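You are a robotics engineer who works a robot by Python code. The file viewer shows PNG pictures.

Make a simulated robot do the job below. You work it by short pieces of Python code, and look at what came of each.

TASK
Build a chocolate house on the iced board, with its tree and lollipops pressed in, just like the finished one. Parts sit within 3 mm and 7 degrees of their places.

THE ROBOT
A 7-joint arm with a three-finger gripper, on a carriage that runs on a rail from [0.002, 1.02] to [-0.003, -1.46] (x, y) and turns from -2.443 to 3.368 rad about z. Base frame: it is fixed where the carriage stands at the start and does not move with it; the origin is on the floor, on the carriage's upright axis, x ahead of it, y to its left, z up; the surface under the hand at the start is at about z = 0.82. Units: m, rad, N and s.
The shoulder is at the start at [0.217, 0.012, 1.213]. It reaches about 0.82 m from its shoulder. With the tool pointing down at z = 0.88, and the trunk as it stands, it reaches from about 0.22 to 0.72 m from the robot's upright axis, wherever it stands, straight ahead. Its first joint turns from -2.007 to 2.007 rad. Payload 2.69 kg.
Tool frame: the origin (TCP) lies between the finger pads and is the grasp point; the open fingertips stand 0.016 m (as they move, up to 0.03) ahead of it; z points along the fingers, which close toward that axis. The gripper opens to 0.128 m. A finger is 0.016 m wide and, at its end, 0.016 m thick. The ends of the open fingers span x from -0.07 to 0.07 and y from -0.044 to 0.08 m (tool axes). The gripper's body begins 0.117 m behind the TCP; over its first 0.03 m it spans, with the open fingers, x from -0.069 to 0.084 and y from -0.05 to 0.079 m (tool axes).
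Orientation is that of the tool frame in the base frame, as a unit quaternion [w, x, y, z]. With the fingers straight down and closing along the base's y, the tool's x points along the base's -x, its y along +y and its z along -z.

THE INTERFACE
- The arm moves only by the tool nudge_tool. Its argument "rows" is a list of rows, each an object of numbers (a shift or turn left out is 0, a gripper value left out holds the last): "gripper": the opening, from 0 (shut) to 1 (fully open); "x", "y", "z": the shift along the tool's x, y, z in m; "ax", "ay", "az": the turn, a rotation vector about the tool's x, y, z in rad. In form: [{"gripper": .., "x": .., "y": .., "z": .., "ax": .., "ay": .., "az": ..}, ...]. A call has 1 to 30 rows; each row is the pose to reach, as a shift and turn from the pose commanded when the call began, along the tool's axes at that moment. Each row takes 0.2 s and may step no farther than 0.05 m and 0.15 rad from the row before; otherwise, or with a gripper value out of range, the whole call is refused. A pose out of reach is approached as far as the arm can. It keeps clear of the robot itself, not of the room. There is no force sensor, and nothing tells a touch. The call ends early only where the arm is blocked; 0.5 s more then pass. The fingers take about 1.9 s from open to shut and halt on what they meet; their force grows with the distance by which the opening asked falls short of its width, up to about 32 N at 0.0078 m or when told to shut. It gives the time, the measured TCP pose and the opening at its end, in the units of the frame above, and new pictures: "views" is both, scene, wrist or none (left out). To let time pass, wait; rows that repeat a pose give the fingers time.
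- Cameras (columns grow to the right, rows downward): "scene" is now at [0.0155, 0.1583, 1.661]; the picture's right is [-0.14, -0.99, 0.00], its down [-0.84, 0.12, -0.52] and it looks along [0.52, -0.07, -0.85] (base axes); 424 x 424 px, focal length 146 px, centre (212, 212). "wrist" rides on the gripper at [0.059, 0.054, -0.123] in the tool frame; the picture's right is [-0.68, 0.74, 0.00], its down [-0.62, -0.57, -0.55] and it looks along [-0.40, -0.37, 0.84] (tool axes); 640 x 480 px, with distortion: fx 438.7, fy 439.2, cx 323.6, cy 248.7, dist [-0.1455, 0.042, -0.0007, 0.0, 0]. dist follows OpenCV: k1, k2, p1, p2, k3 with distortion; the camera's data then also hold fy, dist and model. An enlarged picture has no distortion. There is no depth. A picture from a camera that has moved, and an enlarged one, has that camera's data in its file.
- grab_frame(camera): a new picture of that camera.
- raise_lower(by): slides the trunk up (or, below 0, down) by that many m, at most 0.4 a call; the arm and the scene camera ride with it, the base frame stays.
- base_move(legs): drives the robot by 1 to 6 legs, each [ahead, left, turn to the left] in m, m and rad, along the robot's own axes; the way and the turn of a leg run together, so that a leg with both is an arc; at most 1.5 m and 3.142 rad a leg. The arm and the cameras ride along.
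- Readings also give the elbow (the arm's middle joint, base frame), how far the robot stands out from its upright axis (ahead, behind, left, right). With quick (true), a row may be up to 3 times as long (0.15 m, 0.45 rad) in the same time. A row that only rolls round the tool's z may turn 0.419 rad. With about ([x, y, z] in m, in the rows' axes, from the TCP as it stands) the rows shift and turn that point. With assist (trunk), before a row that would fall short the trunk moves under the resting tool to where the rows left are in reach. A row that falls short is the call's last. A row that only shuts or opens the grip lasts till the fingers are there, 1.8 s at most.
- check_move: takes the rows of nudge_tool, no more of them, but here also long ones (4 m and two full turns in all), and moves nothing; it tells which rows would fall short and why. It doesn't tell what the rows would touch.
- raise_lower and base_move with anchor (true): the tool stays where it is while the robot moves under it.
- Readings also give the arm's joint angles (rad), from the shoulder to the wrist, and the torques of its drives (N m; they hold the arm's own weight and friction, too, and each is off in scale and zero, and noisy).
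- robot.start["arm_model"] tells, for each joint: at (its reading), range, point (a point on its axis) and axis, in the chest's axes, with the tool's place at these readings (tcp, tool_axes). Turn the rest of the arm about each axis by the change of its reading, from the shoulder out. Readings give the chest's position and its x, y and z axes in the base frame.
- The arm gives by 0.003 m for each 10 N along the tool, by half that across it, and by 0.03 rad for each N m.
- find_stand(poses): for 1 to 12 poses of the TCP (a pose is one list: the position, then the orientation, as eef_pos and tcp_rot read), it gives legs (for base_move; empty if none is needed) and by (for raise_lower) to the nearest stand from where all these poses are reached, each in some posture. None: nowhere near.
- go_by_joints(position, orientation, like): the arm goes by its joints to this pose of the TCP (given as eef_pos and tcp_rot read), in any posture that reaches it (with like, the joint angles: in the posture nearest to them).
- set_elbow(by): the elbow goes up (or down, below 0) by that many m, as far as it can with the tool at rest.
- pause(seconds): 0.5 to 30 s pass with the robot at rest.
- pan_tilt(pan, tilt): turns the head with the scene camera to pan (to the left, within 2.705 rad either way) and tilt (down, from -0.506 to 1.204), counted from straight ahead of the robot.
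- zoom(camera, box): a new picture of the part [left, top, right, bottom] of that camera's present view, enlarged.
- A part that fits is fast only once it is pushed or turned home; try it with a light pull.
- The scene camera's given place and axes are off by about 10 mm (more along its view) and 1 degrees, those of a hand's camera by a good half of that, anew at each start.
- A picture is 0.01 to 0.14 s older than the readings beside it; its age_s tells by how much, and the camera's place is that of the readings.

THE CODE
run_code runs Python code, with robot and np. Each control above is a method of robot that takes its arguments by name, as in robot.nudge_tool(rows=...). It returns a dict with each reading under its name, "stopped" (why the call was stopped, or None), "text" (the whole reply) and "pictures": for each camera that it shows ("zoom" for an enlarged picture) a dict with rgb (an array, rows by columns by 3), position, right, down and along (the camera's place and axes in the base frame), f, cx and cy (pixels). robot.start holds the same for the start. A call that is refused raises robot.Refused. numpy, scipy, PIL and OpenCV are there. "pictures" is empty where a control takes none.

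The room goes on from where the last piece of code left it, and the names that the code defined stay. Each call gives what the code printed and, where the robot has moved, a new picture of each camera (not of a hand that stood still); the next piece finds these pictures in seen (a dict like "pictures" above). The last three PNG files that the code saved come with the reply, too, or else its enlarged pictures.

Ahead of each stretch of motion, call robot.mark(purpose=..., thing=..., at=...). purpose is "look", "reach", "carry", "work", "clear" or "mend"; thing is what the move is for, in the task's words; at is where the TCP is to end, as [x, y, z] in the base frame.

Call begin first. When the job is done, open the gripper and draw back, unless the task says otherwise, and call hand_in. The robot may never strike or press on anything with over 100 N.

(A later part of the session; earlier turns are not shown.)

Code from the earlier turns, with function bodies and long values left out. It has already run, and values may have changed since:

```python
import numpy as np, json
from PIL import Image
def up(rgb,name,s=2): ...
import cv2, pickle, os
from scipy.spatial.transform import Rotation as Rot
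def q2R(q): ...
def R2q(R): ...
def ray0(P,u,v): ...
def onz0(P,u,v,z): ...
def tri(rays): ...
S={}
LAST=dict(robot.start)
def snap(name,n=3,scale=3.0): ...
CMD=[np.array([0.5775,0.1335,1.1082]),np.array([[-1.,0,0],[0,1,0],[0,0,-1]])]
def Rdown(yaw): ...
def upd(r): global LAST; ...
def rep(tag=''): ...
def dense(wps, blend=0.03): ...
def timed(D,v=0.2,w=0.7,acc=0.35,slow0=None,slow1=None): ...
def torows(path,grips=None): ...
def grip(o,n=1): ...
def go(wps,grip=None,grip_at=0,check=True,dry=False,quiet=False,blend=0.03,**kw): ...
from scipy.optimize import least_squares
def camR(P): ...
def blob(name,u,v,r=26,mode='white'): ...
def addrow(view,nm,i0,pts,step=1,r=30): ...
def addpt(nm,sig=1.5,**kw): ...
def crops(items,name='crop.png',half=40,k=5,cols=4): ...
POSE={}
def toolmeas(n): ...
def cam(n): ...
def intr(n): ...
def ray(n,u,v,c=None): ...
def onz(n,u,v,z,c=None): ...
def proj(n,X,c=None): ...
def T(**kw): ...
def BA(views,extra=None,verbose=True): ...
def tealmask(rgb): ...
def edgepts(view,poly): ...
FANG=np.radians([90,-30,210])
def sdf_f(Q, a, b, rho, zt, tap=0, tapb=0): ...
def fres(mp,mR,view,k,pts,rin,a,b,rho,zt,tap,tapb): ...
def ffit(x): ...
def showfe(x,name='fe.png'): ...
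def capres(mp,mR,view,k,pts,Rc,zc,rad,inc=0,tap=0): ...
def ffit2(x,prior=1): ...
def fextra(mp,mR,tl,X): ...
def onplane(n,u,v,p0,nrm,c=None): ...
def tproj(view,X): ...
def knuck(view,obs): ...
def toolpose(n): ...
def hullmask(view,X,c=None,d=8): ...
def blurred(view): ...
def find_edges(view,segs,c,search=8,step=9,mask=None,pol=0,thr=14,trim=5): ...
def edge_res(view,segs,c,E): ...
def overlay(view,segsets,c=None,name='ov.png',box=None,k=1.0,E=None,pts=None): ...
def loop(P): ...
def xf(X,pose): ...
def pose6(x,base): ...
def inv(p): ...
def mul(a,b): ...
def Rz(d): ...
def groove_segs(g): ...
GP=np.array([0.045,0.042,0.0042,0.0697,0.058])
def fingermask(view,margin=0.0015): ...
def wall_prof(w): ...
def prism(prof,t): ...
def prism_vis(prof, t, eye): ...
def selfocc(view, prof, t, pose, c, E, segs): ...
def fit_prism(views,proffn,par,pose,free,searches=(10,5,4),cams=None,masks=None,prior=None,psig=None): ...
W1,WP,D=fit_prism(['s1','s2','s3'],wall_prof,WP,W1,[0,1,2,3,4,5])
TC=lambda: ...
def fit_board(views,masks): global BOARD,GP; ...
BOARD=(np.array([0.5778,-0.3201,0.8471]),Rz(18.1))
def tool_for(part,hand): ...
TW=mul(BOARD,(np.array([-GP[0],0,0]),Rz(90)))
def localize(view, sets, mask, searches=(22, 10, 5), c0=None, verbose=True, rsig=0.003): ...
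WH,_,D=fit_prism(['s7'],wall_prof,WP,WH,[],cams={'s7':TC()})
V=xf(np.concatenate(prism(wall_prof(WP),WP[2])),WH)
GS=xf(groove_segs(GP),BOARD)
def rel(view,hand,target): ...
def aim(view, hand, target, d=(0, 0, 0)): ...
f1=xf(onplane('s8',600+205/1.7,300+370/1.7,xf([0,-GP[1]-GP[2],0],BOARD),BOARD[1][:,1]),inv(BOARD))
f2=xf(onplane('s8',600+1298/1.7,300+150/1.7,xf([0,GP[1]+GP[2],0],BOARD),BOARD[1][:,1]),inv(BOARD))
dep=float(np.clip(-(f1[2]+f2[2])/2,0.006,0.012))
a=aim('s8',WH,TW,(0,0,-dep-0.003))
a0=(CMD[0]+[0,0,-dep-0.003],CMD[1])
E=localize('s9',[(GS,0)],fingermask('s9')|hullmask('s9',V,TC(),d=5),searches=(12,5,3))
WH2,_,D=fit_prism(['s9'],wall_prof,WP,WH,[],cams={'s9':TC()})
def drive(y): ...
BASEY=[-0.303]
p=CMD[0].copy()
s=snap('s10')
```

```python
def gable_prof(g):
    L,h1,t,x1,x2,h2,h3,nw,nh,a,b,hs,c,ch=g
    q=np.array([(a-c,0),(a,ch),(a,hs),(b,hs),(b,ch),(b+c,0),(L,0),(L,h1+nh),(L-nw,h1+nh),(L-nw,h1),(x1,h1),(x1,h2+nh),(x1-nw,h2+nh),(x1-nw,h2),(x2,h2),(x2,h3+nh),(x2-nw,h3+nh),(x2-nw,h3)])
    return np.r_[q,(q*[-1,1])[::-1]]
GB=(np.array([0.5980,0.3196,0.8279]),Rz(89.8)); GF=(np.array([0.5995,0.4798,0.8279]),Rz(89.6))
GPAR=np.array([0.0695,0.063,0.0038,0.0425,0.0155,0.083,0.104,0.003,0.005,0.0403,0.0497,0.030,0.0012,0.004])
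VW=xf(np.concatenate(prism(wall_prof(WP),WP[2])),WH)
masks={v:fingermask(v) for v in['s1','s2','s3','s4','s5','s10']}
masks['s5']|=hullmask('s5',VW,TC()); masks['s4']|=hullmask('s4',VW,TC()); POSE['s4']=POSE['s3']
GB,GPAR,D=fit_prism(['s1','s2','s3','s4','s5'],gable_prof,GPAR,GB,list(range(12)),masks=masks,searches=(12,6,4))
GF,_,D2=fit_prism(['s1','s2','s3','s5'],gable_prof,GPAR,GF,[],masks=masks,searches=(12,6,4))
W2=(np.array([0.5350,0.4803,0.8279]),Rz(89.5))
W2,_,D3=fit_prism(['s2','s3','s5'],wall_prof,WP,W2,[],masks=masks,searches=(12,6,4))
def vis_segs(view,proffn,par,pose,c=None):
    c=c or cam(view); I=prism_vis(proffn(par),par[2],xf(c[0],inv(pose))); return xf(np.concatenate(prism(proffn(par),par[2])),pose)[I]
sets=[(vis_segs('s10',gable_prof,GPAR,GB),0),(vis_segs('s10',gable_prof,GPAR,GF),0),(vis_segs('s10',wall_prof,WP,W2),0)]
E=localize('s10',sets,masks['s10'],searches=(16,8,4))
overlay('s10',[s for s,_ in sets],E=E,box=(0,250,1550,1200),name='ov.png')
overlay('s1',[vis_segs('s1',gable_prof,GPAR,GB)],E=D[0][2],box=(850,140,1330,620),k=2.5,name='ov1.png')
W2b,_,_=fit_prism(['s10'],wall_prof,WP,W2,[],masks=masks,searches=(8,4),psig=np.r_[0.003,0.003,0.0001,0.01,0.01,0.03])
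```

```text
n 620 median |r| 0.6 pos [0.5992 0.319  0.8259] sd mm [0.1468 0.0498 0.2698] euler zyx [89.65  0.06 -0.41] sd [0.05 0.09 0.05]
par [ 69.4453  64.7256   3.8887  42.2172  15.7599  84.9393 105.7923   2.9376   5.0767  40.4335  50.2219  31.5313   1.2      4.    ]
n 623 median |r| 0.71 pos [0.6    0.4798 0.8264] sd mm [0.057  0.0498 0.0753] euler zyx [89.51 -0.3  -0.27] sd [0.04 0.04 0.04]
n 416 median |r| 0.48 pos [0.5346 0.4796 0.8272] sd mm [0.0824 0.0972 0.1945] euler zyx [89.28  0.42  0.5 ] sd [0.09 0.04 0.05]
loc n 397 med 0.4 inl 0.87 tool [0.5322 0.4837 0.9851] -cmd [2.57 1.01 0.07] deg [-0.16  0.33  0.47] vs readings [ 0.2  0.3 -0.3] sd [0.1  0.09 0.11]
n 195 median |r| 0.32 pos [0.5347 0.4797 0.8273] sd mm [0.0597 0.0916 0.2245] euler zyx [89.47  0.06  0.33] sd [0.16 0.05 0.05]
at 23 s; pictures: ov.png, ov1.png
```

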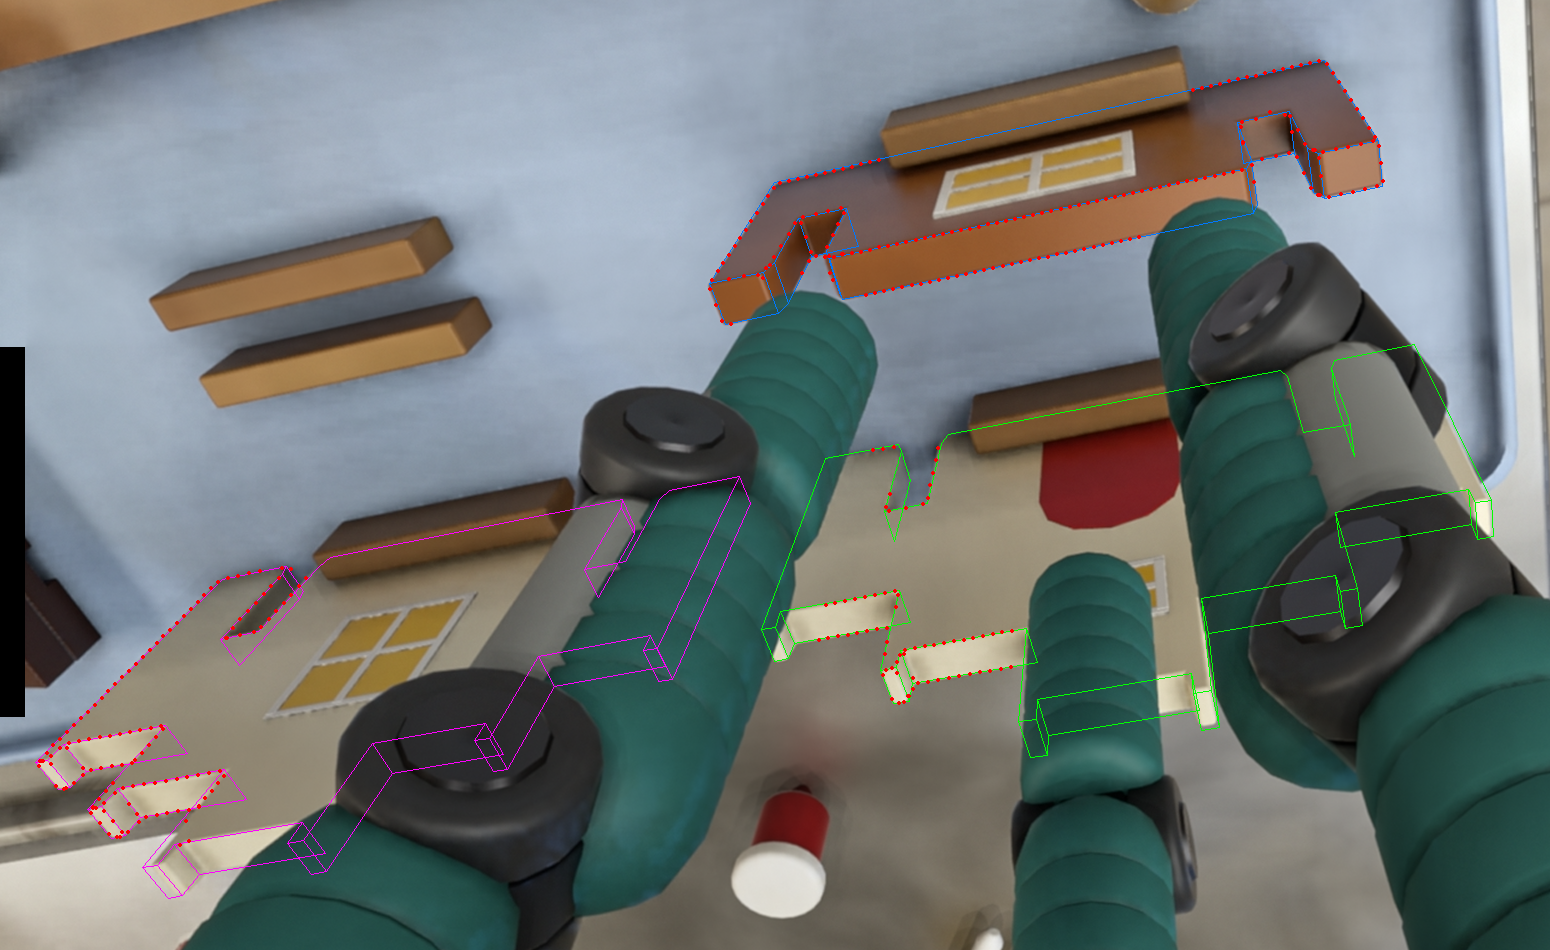

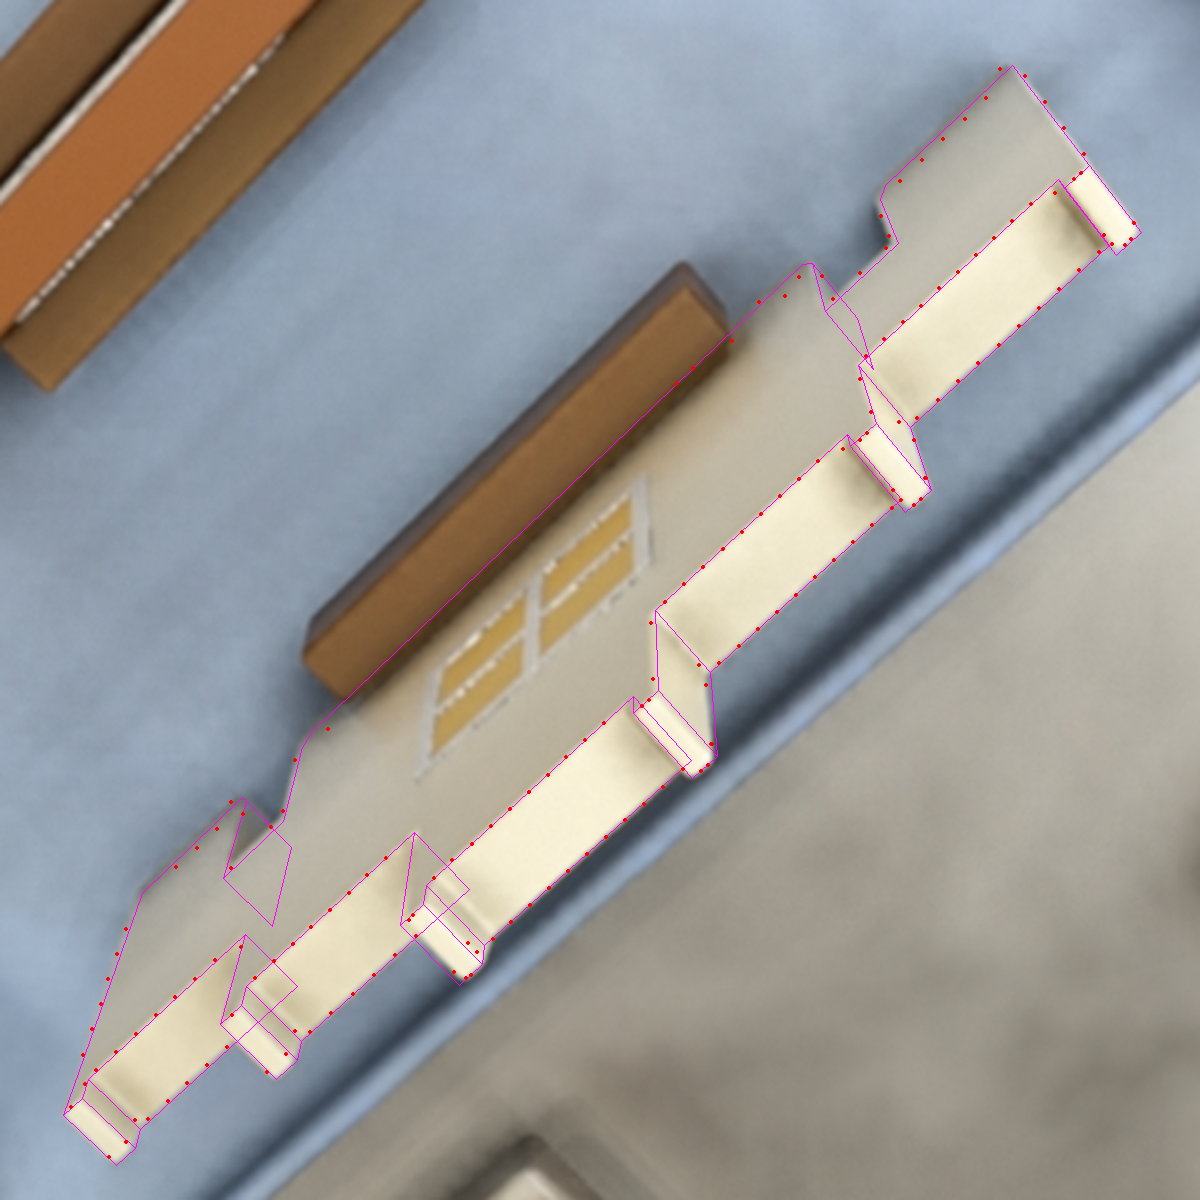

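```python
def grasp_pose(part,yaw_rel,off,z):
    # tool pose for a plate: single finger C on the part's -y side... off = shift of the tool axis toward the two fingers
    yaw=Rot.from_matrix(part[1]).as_euler('ZYX',degrees=True)[0]+yaw_rel
    R=Rdown(yaw); c=R@np.array([np.cos(FANG[2]),np.sin(FANG[2]),0])
    p=part[0]-c*off; p[2]=z
    return p,R
ID=(np.zeros(3),np.eye(3))
g=grasp_pose(W2b,-60,0.0039,0.8865)
a=aim('s10',ID,g); HY=np.array([0.001,0,0.0007]); a=(a[0]+HY,Rot.from_euler('y',0.25,degrees=True).as_matrix()@a[1])
go([(a[0]+[0,0,0.04],a[1]),a],v=0.12,slow1=(0.02,0.06))
s=snap('s11')
mk=fingermask('s11')
sets=[(vis_segs('s11',gable_prof,GPAR,GF),0),(vis_segs('s11',wall_prof,WP,W2b),0)]
E=localize('s11',sets,mk,searches=(18,8,4)); rel('s11',ID,g)
overlay('s11',[s for s,_ in sets],E=E,box=(400,300,1900,1500),name='ov.png',k=0.9)
```

```text
go t 24.9 eef [0.5308 0.4794 0.8867] eef-cmd mm [ 1.6  0.7 -0.4] rot deg [-0.3   0.63  0.54] open 0.0393 stopped None
   q [0.042, -0.36, 0.89, 2.019, -0.068, 0.278, -0.264] tau [0.83, -0.05, -12.3, -1.91, 0.06, -0.09, -0.02] base [-0.0014, 0.3791, 0.002] chest [0.0004, 0.3807, 1.232]
loc n 287 med 0.54 inl 0.8 tool [0.531  0.4803 0.8873] -cmd [1.77 1.58 0.13] deg [-0.29  0.43  0.58] vs readings [ 0.6  1.6 -0.4] sd [0.03 0.04 0.05]
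part vs target mm [-0.45  0.4  -0.75] deg xyz [-0.06  0.37 -0.11]
at 25 s; pictures: scene, wrist, ov.png
```

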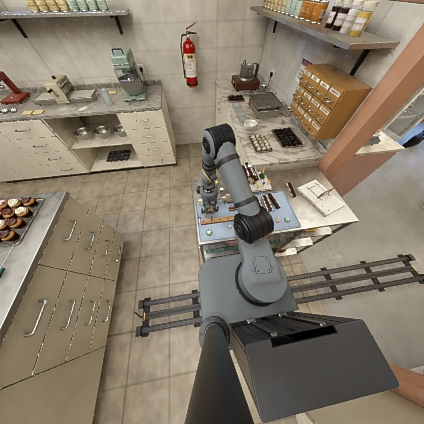

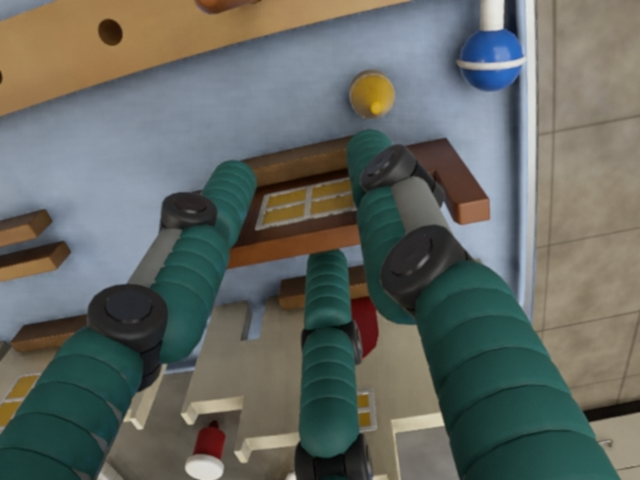

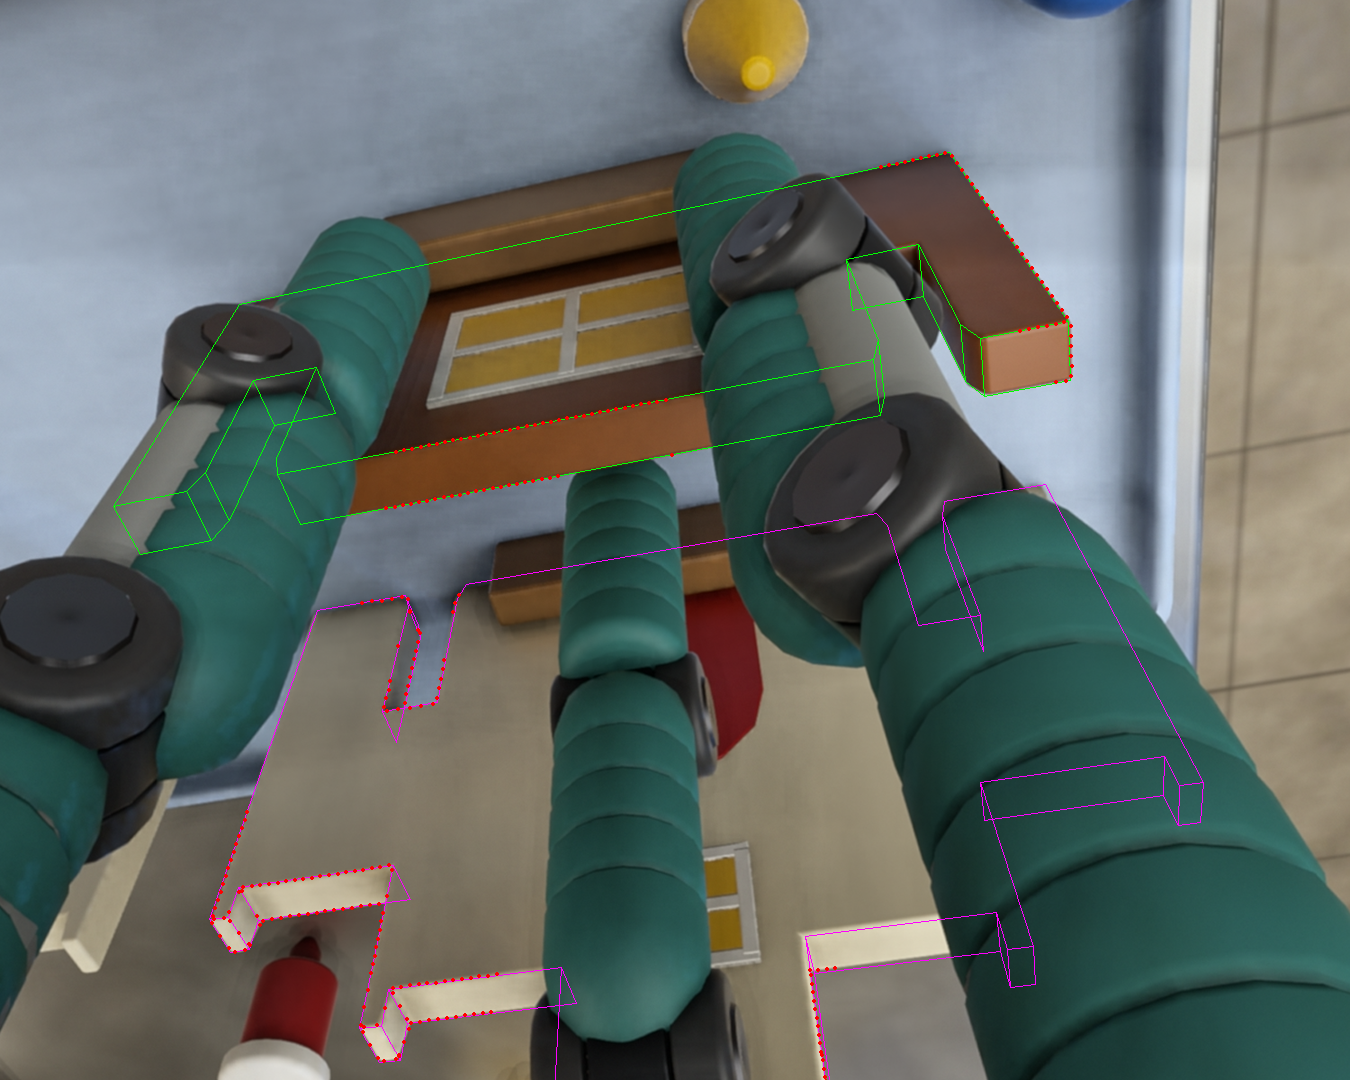

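```python
grip(0.009)
robot.mark(purpose='carry',thing='second side wall',at=[0.617,-0.308,0.899])
go([(CMD[0]+[0,0,0.045],CMD[1]),(np.array([0.545,BASEY[0]+0.06,0.99]),Rdown(40))],v=0.18,slow0=(0.015,0.05))
drive(-0.31)
s=snap('s12')
WH,_,D=fit_prism(['s12'],wall_prof,WP,WH,[],cams={'s12':TC()},searches=(20,8,4))
V=xf(np.concatenate(prism(wall_prof(WP),WP[2])),WH)
PW1=mul(BOARD,(np.array([-GP[0],0,-0.007]),Rz(90)))
V1=xf(np.concatenate(prism(wall_prof(WP),WP[2])),PW1)
E=localize('s12',[(GS,0)],fingermask('s12')|hullmask('s12',V,TC())|hullmask('s12',V1,d=15))
overlay('s12',[GS,vis_segs('s12',wall_prof,WP,PW1)],E=E,box=(0,0,1800,1100),name='ov.png',k=0.9)
```

```text
grip t 26.1 eef [0.5309 0.4794 0.8866] eef-cmd mm [ 1.7  0.7 -0.5] rot deg [-0.27  0.52  0.54] open 0.0153 stopped None
   q [0.042, -0.36, 0.89, 2.019, -0.068, 0.276, -0.264] tau [0.51, 0.19, -12.26, -2.2, 0.03, 0.05, -0.06] base [-0.0014, 0.3791, 0.002] chest [0.0005, 0.3807, 1.232]
go t 28.4 eef [0.5466 0.4437 0.9904] eef-cmd mm [1.6 1.  0.4] rot deg [-0.2   0.54  0.39] open 0.0153 stopped None
   q [0.119, -0.354, 0.6, 1.99, -0.171, 0.649, -0.627] tau [0.51, 0.27, -11.29, -3.74, 0.06, 0.0, -0.08] base [-0.0014, 0.3791, 0.002] chest [0.0006, 0.3806, 1.232]
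drive t 32.5 eef [ 0.546  -0.2405  0.9896] eef-cmd mm [ 1.6  1.  -0.4] rot deg [-0.05  0.47  0.13] open 0.0153 stopped None
   q [0.119, -0.354, 0.602, 1.99, -0.169, 0.648, -0.627] tau [0.61, -0.09, -11.62, -3.73, 0.09, -0.05, -0.08] base [-0.001, -0.3046, 0.001] chest [-0.0, -0.3032, 1.2328]
n 213 median |r| 0.27 pos [-0.0028 -0.0023  0.0595] sd mm [0.0285 0.0537 0.0826] euler zyx [ 120.01    0.06 -179.42] sd [0.07 0.06 0.04]
loc n 163 med 0.09 inl 1.0 tool [ 0.5466 -0.2417  0.9901] -cmd [ 2.23 -0.23  0.08] deg [-0.17  0.26  0.27] vs readings [ 0.4 -0.1  0.1] sd [0.46 0.17 0.33]
at 33 s; pictures: scene, wrist, ov.png
```

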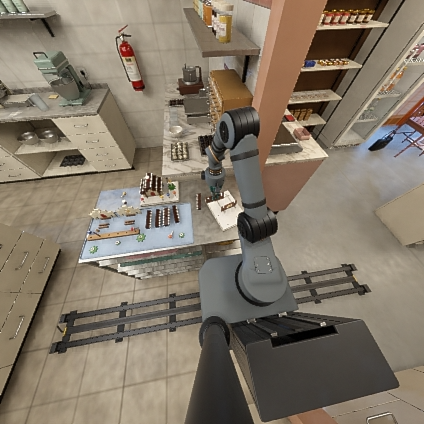

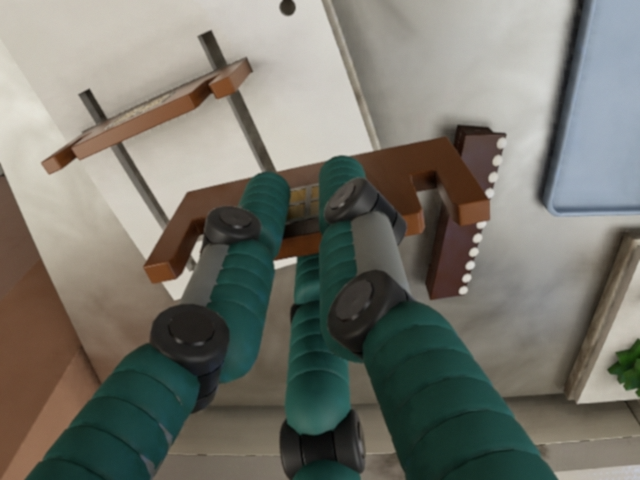

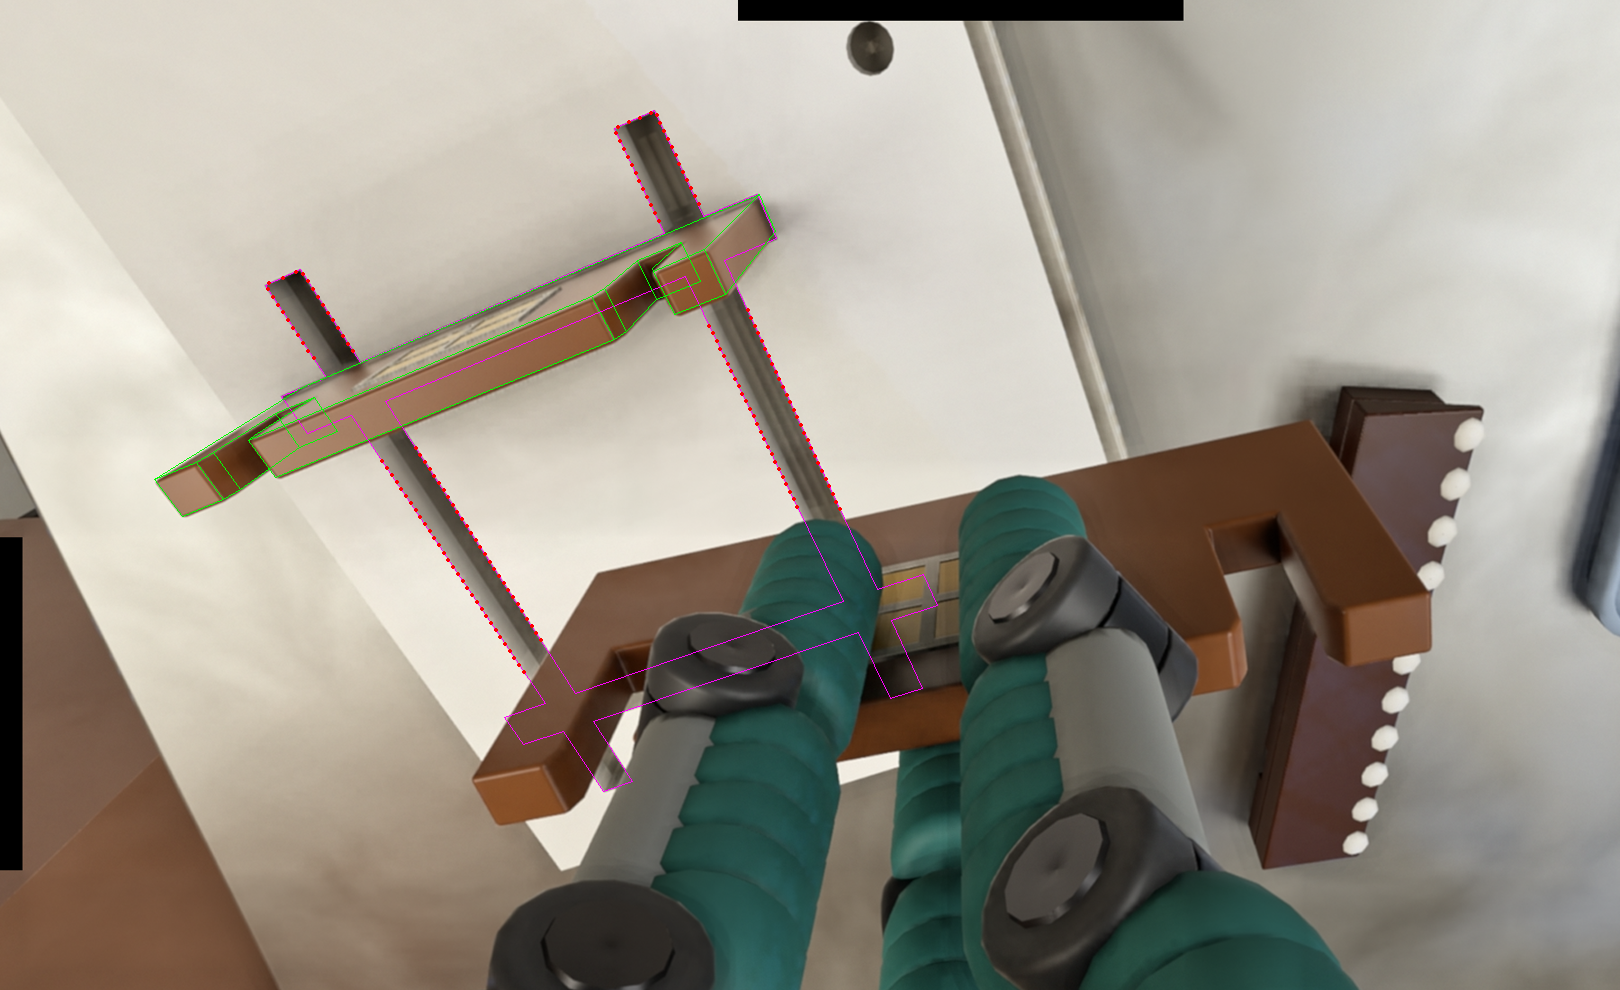

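```python
TW2=mul(BOARD,(np.array([GP[0],0,0]),Rz(90)))
a=aim('s12',WH,TW2,(0,0,0.005))
go([(a[0]+[0,0,0.055],a[1]),a],v=0.18,slow1=(0.015,0.04),blend=0.035)
s=snap('s13')
WH,_,D=fit_prism(['s13'],wall_prof,WP,WH,[],cams={'s13':TC()},searches=(5,3))
V=xf(np.concatenate(prism(wall_prof(WP),WP[2])),WH)
E=localize('s13',[(GS,0)],fingermask('s13')|hullmask('s13',V,TC(),d=5)|hullmask('s13',V1,d=15))
rel('s13',WH,TW2)
overlay('s13',[GS,vis_segs('s13',wall_prof,WP,PW1)],E=E,box=(300,0,1800,1000),name='ov.png',k=1)
```

```text
go t 34.4 eef [ 0.6178 -0.3078  0.9096] eef-cmd mm [ 3.4 -0.5 -1.6] rot deg [-0.44  0.5  -0.06] open 0.0153 stopped None
   q [0.209, -0.274, 0.948, 1.655, -0.161, 0.62, -0.92] tau [0.61, 0.18, -14.37, -3.54, 0.09, -0.07, -0.02] base [-0.001, -0.3048, 0.001] chest [0.0002, -0.303, 1.2328]
n 167 median |r| 0.35 pos [-0.0028 -0.0022  0.0596] sd mm [0.0364 0.0363 0.0809] euler zyx [ 120.12   -0.14 -179.39] sd [0.06 0.06 0.04]
loc n 298 med 0.4 inl 1.0 tool [ 0.6172 -0.3085  0.91  ] -cmd [ 2.73 -1.24 -1.19] deg [-0.36  0.39  0.07] vs readings [-0.8 -0.2  0.6] sd [0.11 0.09 0.08]
part vs target mm [-1.23  0.07  3.69] deg xyz [ 0.22  0.29 -0.31]
at 34 s; pictures: scene, wrist, ov.png
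```

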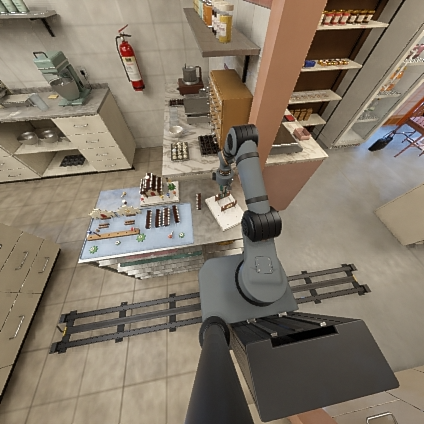

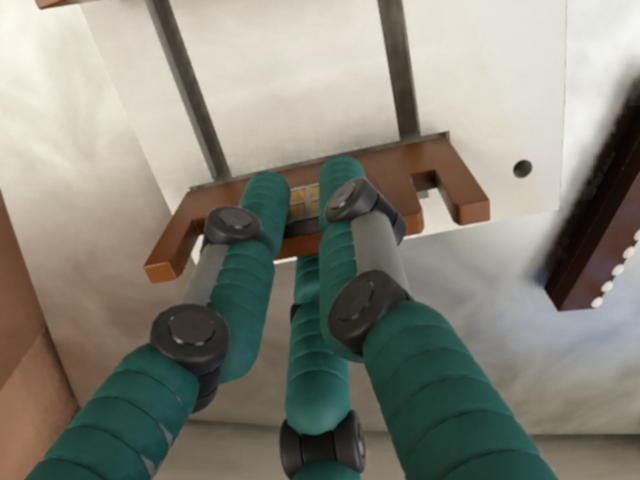

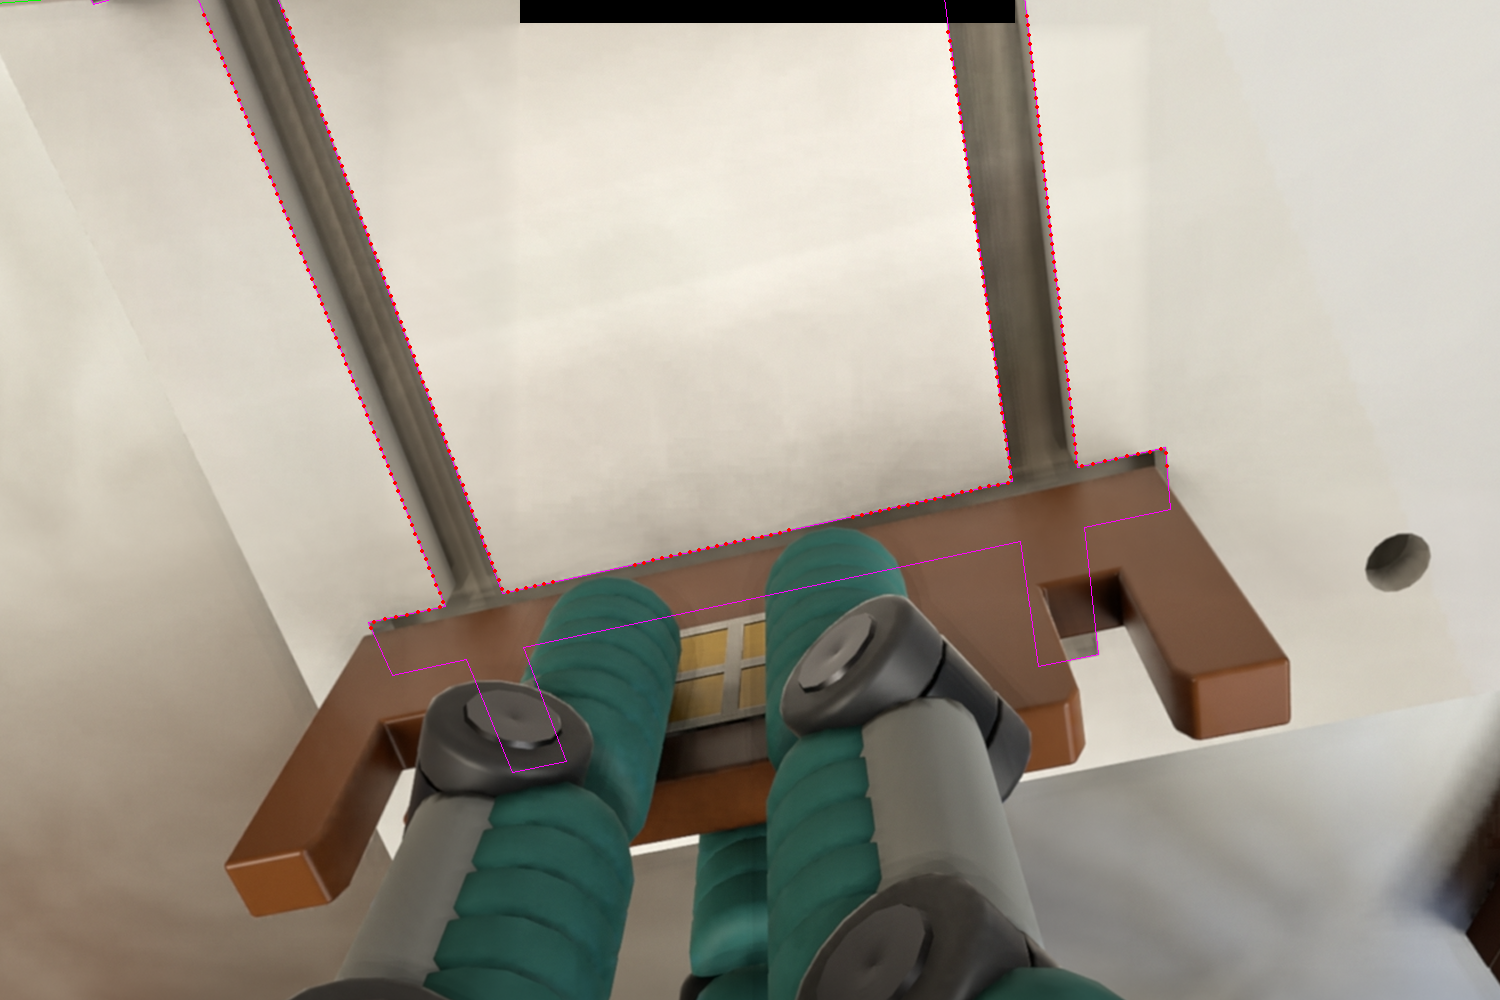

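```python
a=aim('s13',WH,TW2,(0,0,0.002)); b=aim('s13',WH,TW2,(0,0,-0.010))
go([(a[0],a[1],0.0005),b],v=0.025,slow0=(0.004,0.006))
s=snap('s14')
E=localize('s14',[(GS,0)],fingermask('s14')|hullmask('s14',V,TC(),d=5)|hullmask('s14',V1,d=15),searches=(14,6,3))
WH2,_,D=fit_prism(['s14'],wall_prof,WP,WH,[],cams={'s14':TC()},searches=(6,3))
rel('s14',WH2,TW2)
overlay('s14',[GS],E=E,box=(450,300,1700,1000),k=1.2,name='ov.png')
```

```text
go t 35.8 eef [ 0.6166 -0.3077  0.9037] eef-cmd mm [ 2.6 -1.2  6.2] rot deg [0.07 0.38 0.15] open 0.0153 stopped None
   q [0.218, -0.279, 0.969, 1.651, -0.127, 0.59, -0.948] tau [-1.36, -0.95, -8.34, -1.07, 0.25, 0.13, -0.02] base [-0.001, -0.3048, 0.001] chest [-0.0017, -0.3039, 1.2328]
loc n 245 med 0.48 inl 1.0 tool [ 0.6166 -0.3086  0.903 ] -cmd [ 2.59 -2.14  5.56] deg [0.07 0.17 0.26] vs readings [-0.  -0.8  0.1] sd [0.2  0.18 0.1 ]
n 144 median |r| 0.24 pos [-0.0033 -0.0014  0.0577] sd mm [0.0536 0.0842 0.1717] euler zyx [119.26   2.26 179.85] sd [0.12 0.08 0.06]
part vs target mm [ 0.54  0.12 -1.34] deg xyz [-1.08 -2.73  1.06]
at 36 s; pictures: scene, wrist, ov.png
```

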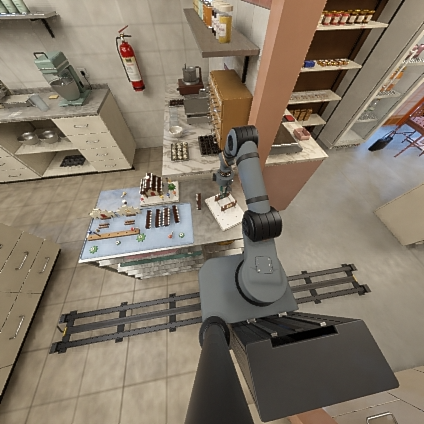

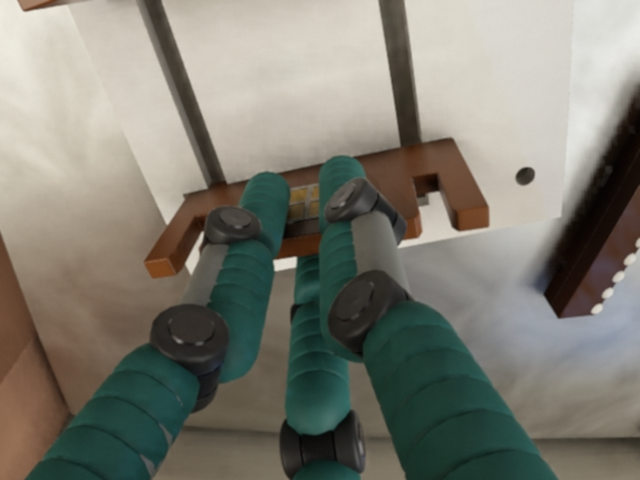

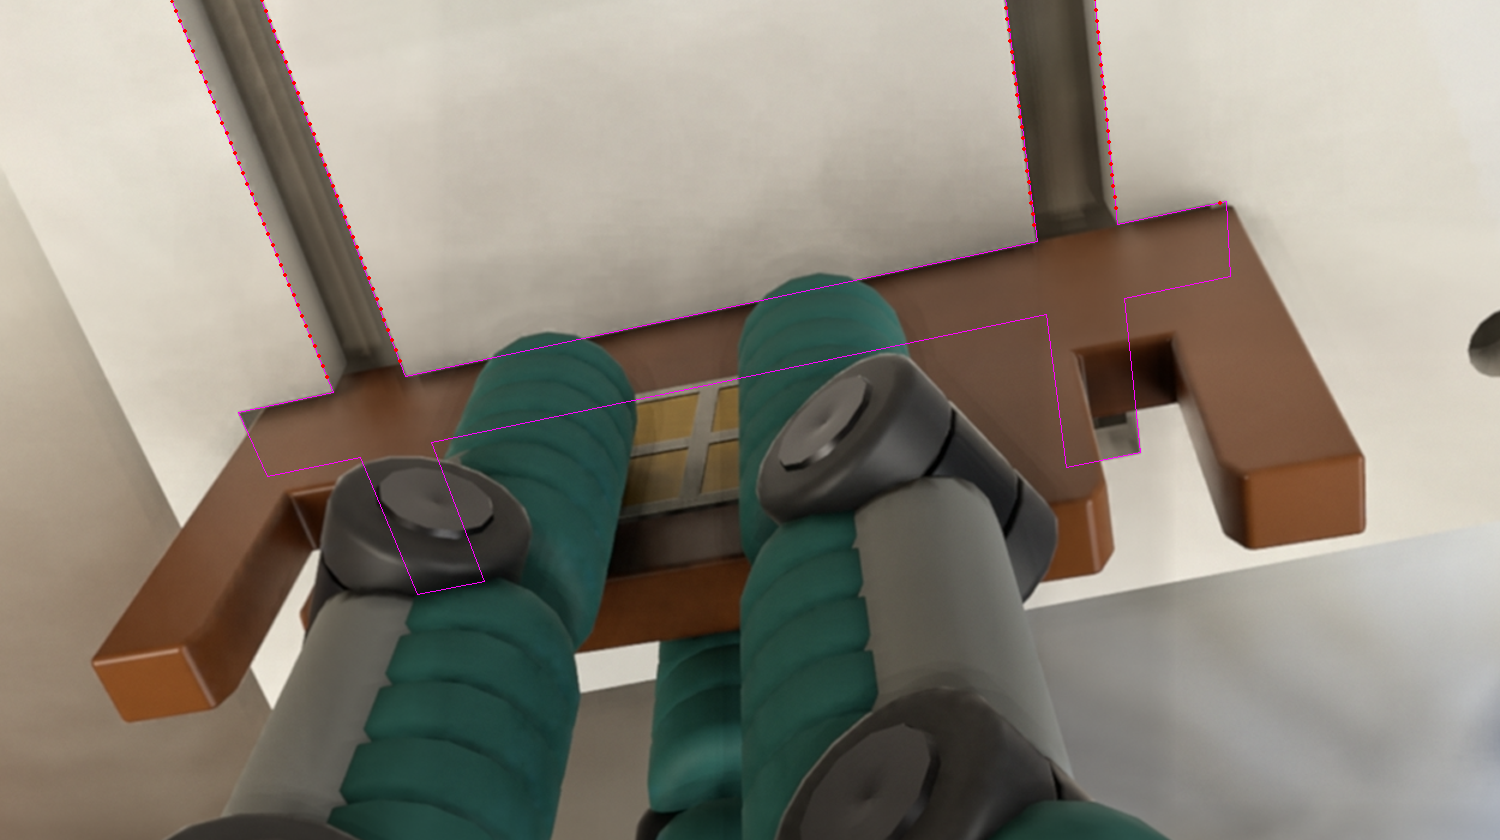

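```python
WH2,_,D=fit_prism(['s14'],wall_prof,WP,WH2,[],cams={'s14':TC()},searches=(16,10,6,3))
p=rel('s14',WH2,TW2)
for sx in(1,-1):
    for sy in (1,-1): print(sx,sy,np.round(xf([sx*0.058,sy*0.004,-0.0003],p)*1e3,2))
V=xf(np.concatenate(prism(wall_prof(WP),WP[2])),WH2)
overlay('s14',[V[D[0][1]]],TC(),E=D[0][2],box=(450,400,1700,950),k=1.3,name='ov.png')
r=robot.zoom(camera='wrist',box=[410,115,490,175]); up(r['pictures']['zoom']['rgb'],'z.png',1)
```

```text
n 161 median |r| 0.26 pos [-0.003  -0.0009  0.0564] sd mm [0.0448 0.0441 0.1082] euler zyx [ 118.85    3.23 -179.64] sd [0.06 0.07 0.04]
part vs target mm [ 0.8   0.66 -0.06] deg xyz [-0.55 -3.69  1.49]
1 1 [58.58  6.18  3.33]
1 -1 [58.78 -1.81  3.41]
-1 1 [-57.14   3.14  -4.13]
-1 -1 [-56.94  -4.86  -4.05]
at 36 s; pictures: ov.png, z.png
```

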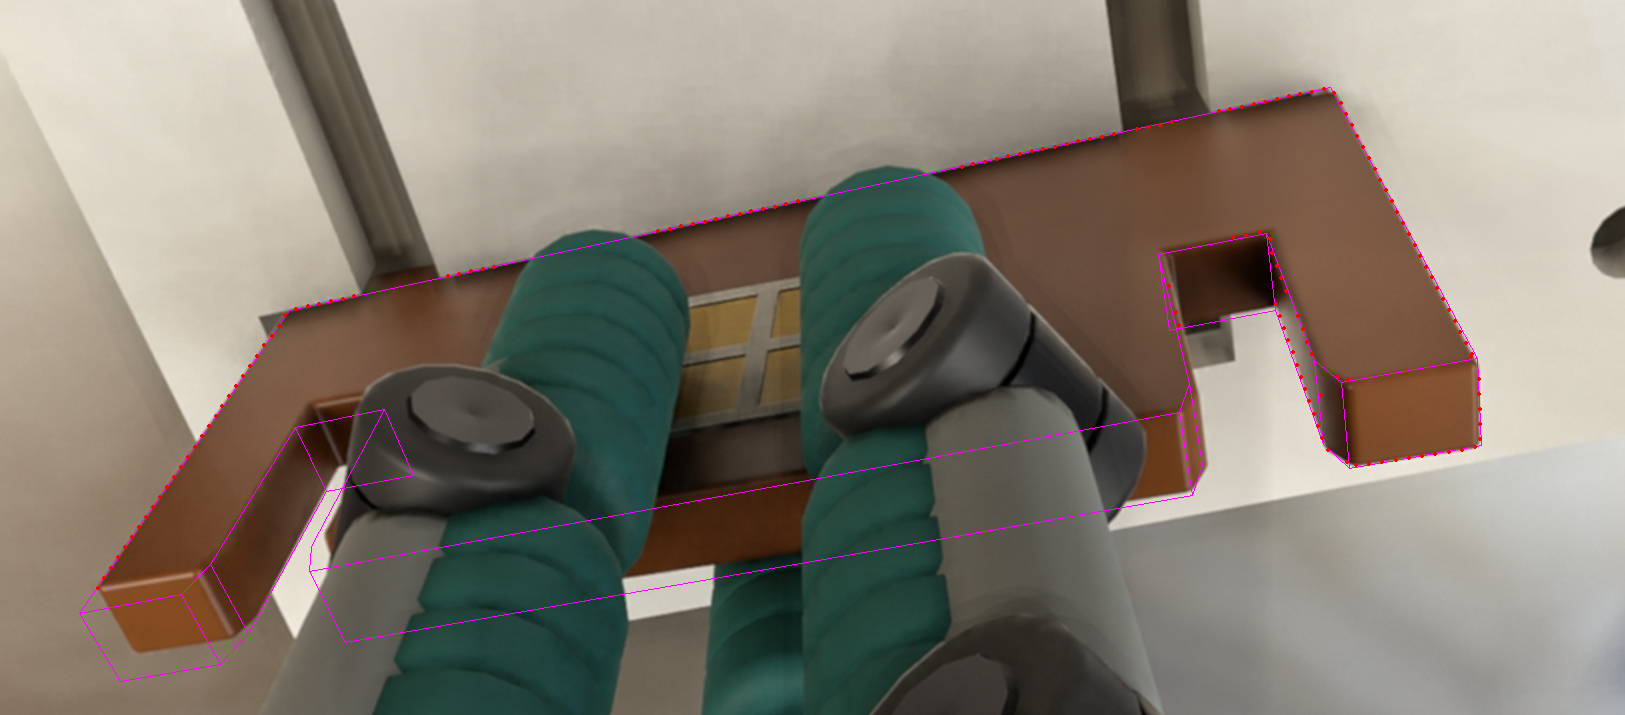

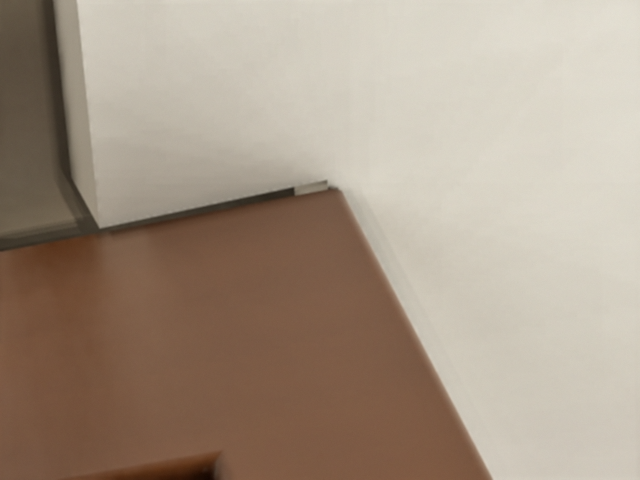

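```python
def pnp(view,X,uv,pose,c):
    r=least_squares(lambda x:np.r_[(proj(view,xf(X,pose6(x,pose)),c)-np.array(uv)).ravel(),x/0.02],np.zeros(6),x_scale=0.001); print('pnp res',np.round(r.fun[:-6],1)); return pose6(r.x,pose)
L,H,t=WP[:3]
uv=np.array([(102,589),(139,654),(1477,357),(1481,446),(1335,94),(1268,236),(311,403)])/1.3+[450,400]
X=[(-L,t,H),(-L,-t,H),(L,t,H),(L,-t,H),(L,t,0),(WP[4],t,WP[5]),(-WP[4],t,WP[5])]
WH2=pnp('s14',X,uv,WH,TC())
mk=fingermask('s14'); a,b=proj('s14',xf([(-L,t,0),(0.03,t,0)],WH2),TC()); cv2.line(mk,tuple(a.astype(int)),tuple(b.astype(int)),1,50)
WH2,_,D=fit_prism(['s14'],wall_prof,WP,WH2,[],cams={'s14':TC()},masks={'s14':mk},searches=(5,3))
p=rel('s14',WH2,TW2)
for sx in(1,-1):
    for sy in (1,-1): print(sx,sy,np.round(xf([sx*0.058,sy*0.004,-0.0003],p)*1e3,2))
V=xf(np.concatenate(prism(wall_prof(WP),WP[2])),WH2)
overlay('s14',[V[D[0][1]]],TC(),E=D[0][2],box=(450,400,1700,950),k=1.3,name='ov.png')
```

```text
pnp res [-0.8 -2.4  0.4  0.1  0.5  1.9 -1.4 -0.8 -1.8 -0.7  2.9 -1.3  0.2  3.3]
n 149 median |r| 0.31 pos [-0.0036 -0.0003  0.0593] sd mm [0.0488 0.0399 0.0766] euler zyx [ 119.99    3.41 -179.1 ] sd [0.06 0.08 0.05]
part vs target mm [ 1.66  0.33 -2.96] deg xyz [-0.04 -3.88  0.37]
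1 1 [59.52  4.7   0.66]
1 -1 [59.58 -3.3   0.67]
-1 1 [-56.21   3.95  -7.2 ]
-1 -1 [-56.16  -4.05  -7.19]
at 36 s; pictures: ov.png
```

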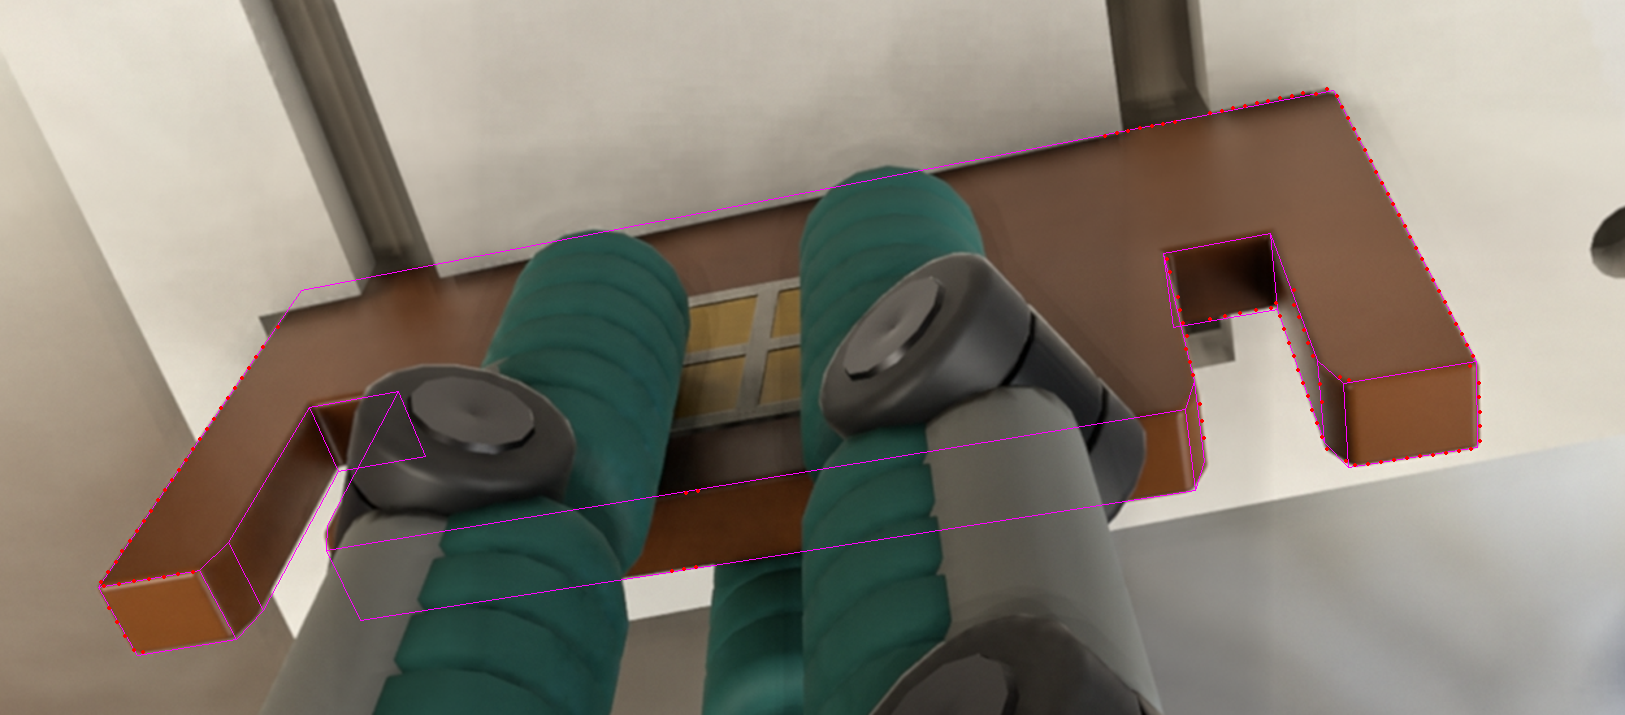

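```python
robot.mark(purpose='mend',thing='second side wall',at=[0.617,-0.310,0.899])
def cmd_for(view,want):
    t=toolpose(view); c=S[view]['cmd']; return (c[0]+want[0]-t[0], want[1]@t[1].T@c[1])
cur=mul(toolpose('s14'),WH2); yb=BOARD[1][:,1]
p1=(cur[0]-yb*0.0022+[0,0,0.0005],cur[1]); p1=mul(TW2,(np.array([-0.0006,0,-0.0025]),Rot.from_euler('y',-3.88,degrees=True).as_matrix()))
p2=mul(TW2,(np.array([-0.0004,0,-0.0080]),np.eye(3)))
a=cmd_for('s13',tool_for(p1,WH2)); b=cmd_for('s13',tool_for(p2,WH2))
print(a[0]-CMD[0],b[0]-a[0])
go([(a[0],a[1],0.0003),b],v=0.012,w=0.12)
s=snap('s15')
V=xf(np.concatenate(prism(wall_prof(WP),WP[2])),WH2)
E=localize('s15',[(GS,0)],fingermask('s15')|hullmask('s15',V,TC(),d=8)|hullmask('s15',V1,d=15),searches=(18,6,3))
mk=fingermask('s15'); a,b=proj('s15',xf([(-L,t,0),(L,t,0)],WH2),TC()); cv2.line(mk,tuple(a.astype(int)),tuple(b.astype(int)),1,60)
WH3,_,D=fit_prism(['s15'],wall_prof,WP,WH2,[],cams={'s15':TC()},masks={'s15':mk},searches=(12,6,3))
rel('s15',WH3,TW2)
overlay('s15',[GS,vis_segs('s15',wall_prof,WP,mul(toolpose('s15'),WH3))],E=E,box=(450,300,1700,1000),k=1.2,name='ov.png')
```

```text
[ 0.0009 -0.0029  0.0072] [-0.0013  0.004  -0.0055]
go t 37.5 eef [ 0.6164 -0.3065  0.9033] eef-cmd mm [ 2.8 -1.1  4.1] rot deg [0.05 0.42 0.32] open 0.0153 stopped None
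   q [0.185, -0.276, 0.953, 1.696, -0.243, 0.539, -0.791] tau [-1.67, -0.83, -10.05, -2.53, 0.28, 0.13, -0.01] base [-0.001, -0.3048, 0.001] chest [-0.002, -0.3034, 1.2336]
loc n 241 med 0.47 inl 1.0 tool [ 0.6166 -0.3071  0.9029] -cmd [ 3.01 -1.76  3.68] deg [0.12 0.2  0.42] vs readings [ 0.1 -0.6 -0.5] sd [0.52 0.22 0.1 ]
n 128 median |r| 0.3 pos [-0.0048  0.0016  0.059 ] sd mm [0.0752 0.0579 0.0751] euler zyx [ 119.99    6.89 -179.23] sd [0.08 0.1  0.05]
part vs target mm [ 1.64 -0.5  -2.89] deg xyz [-0.44 -3.88  0.44]
at 38 s; pictures: scene, wrist, ov.png
```

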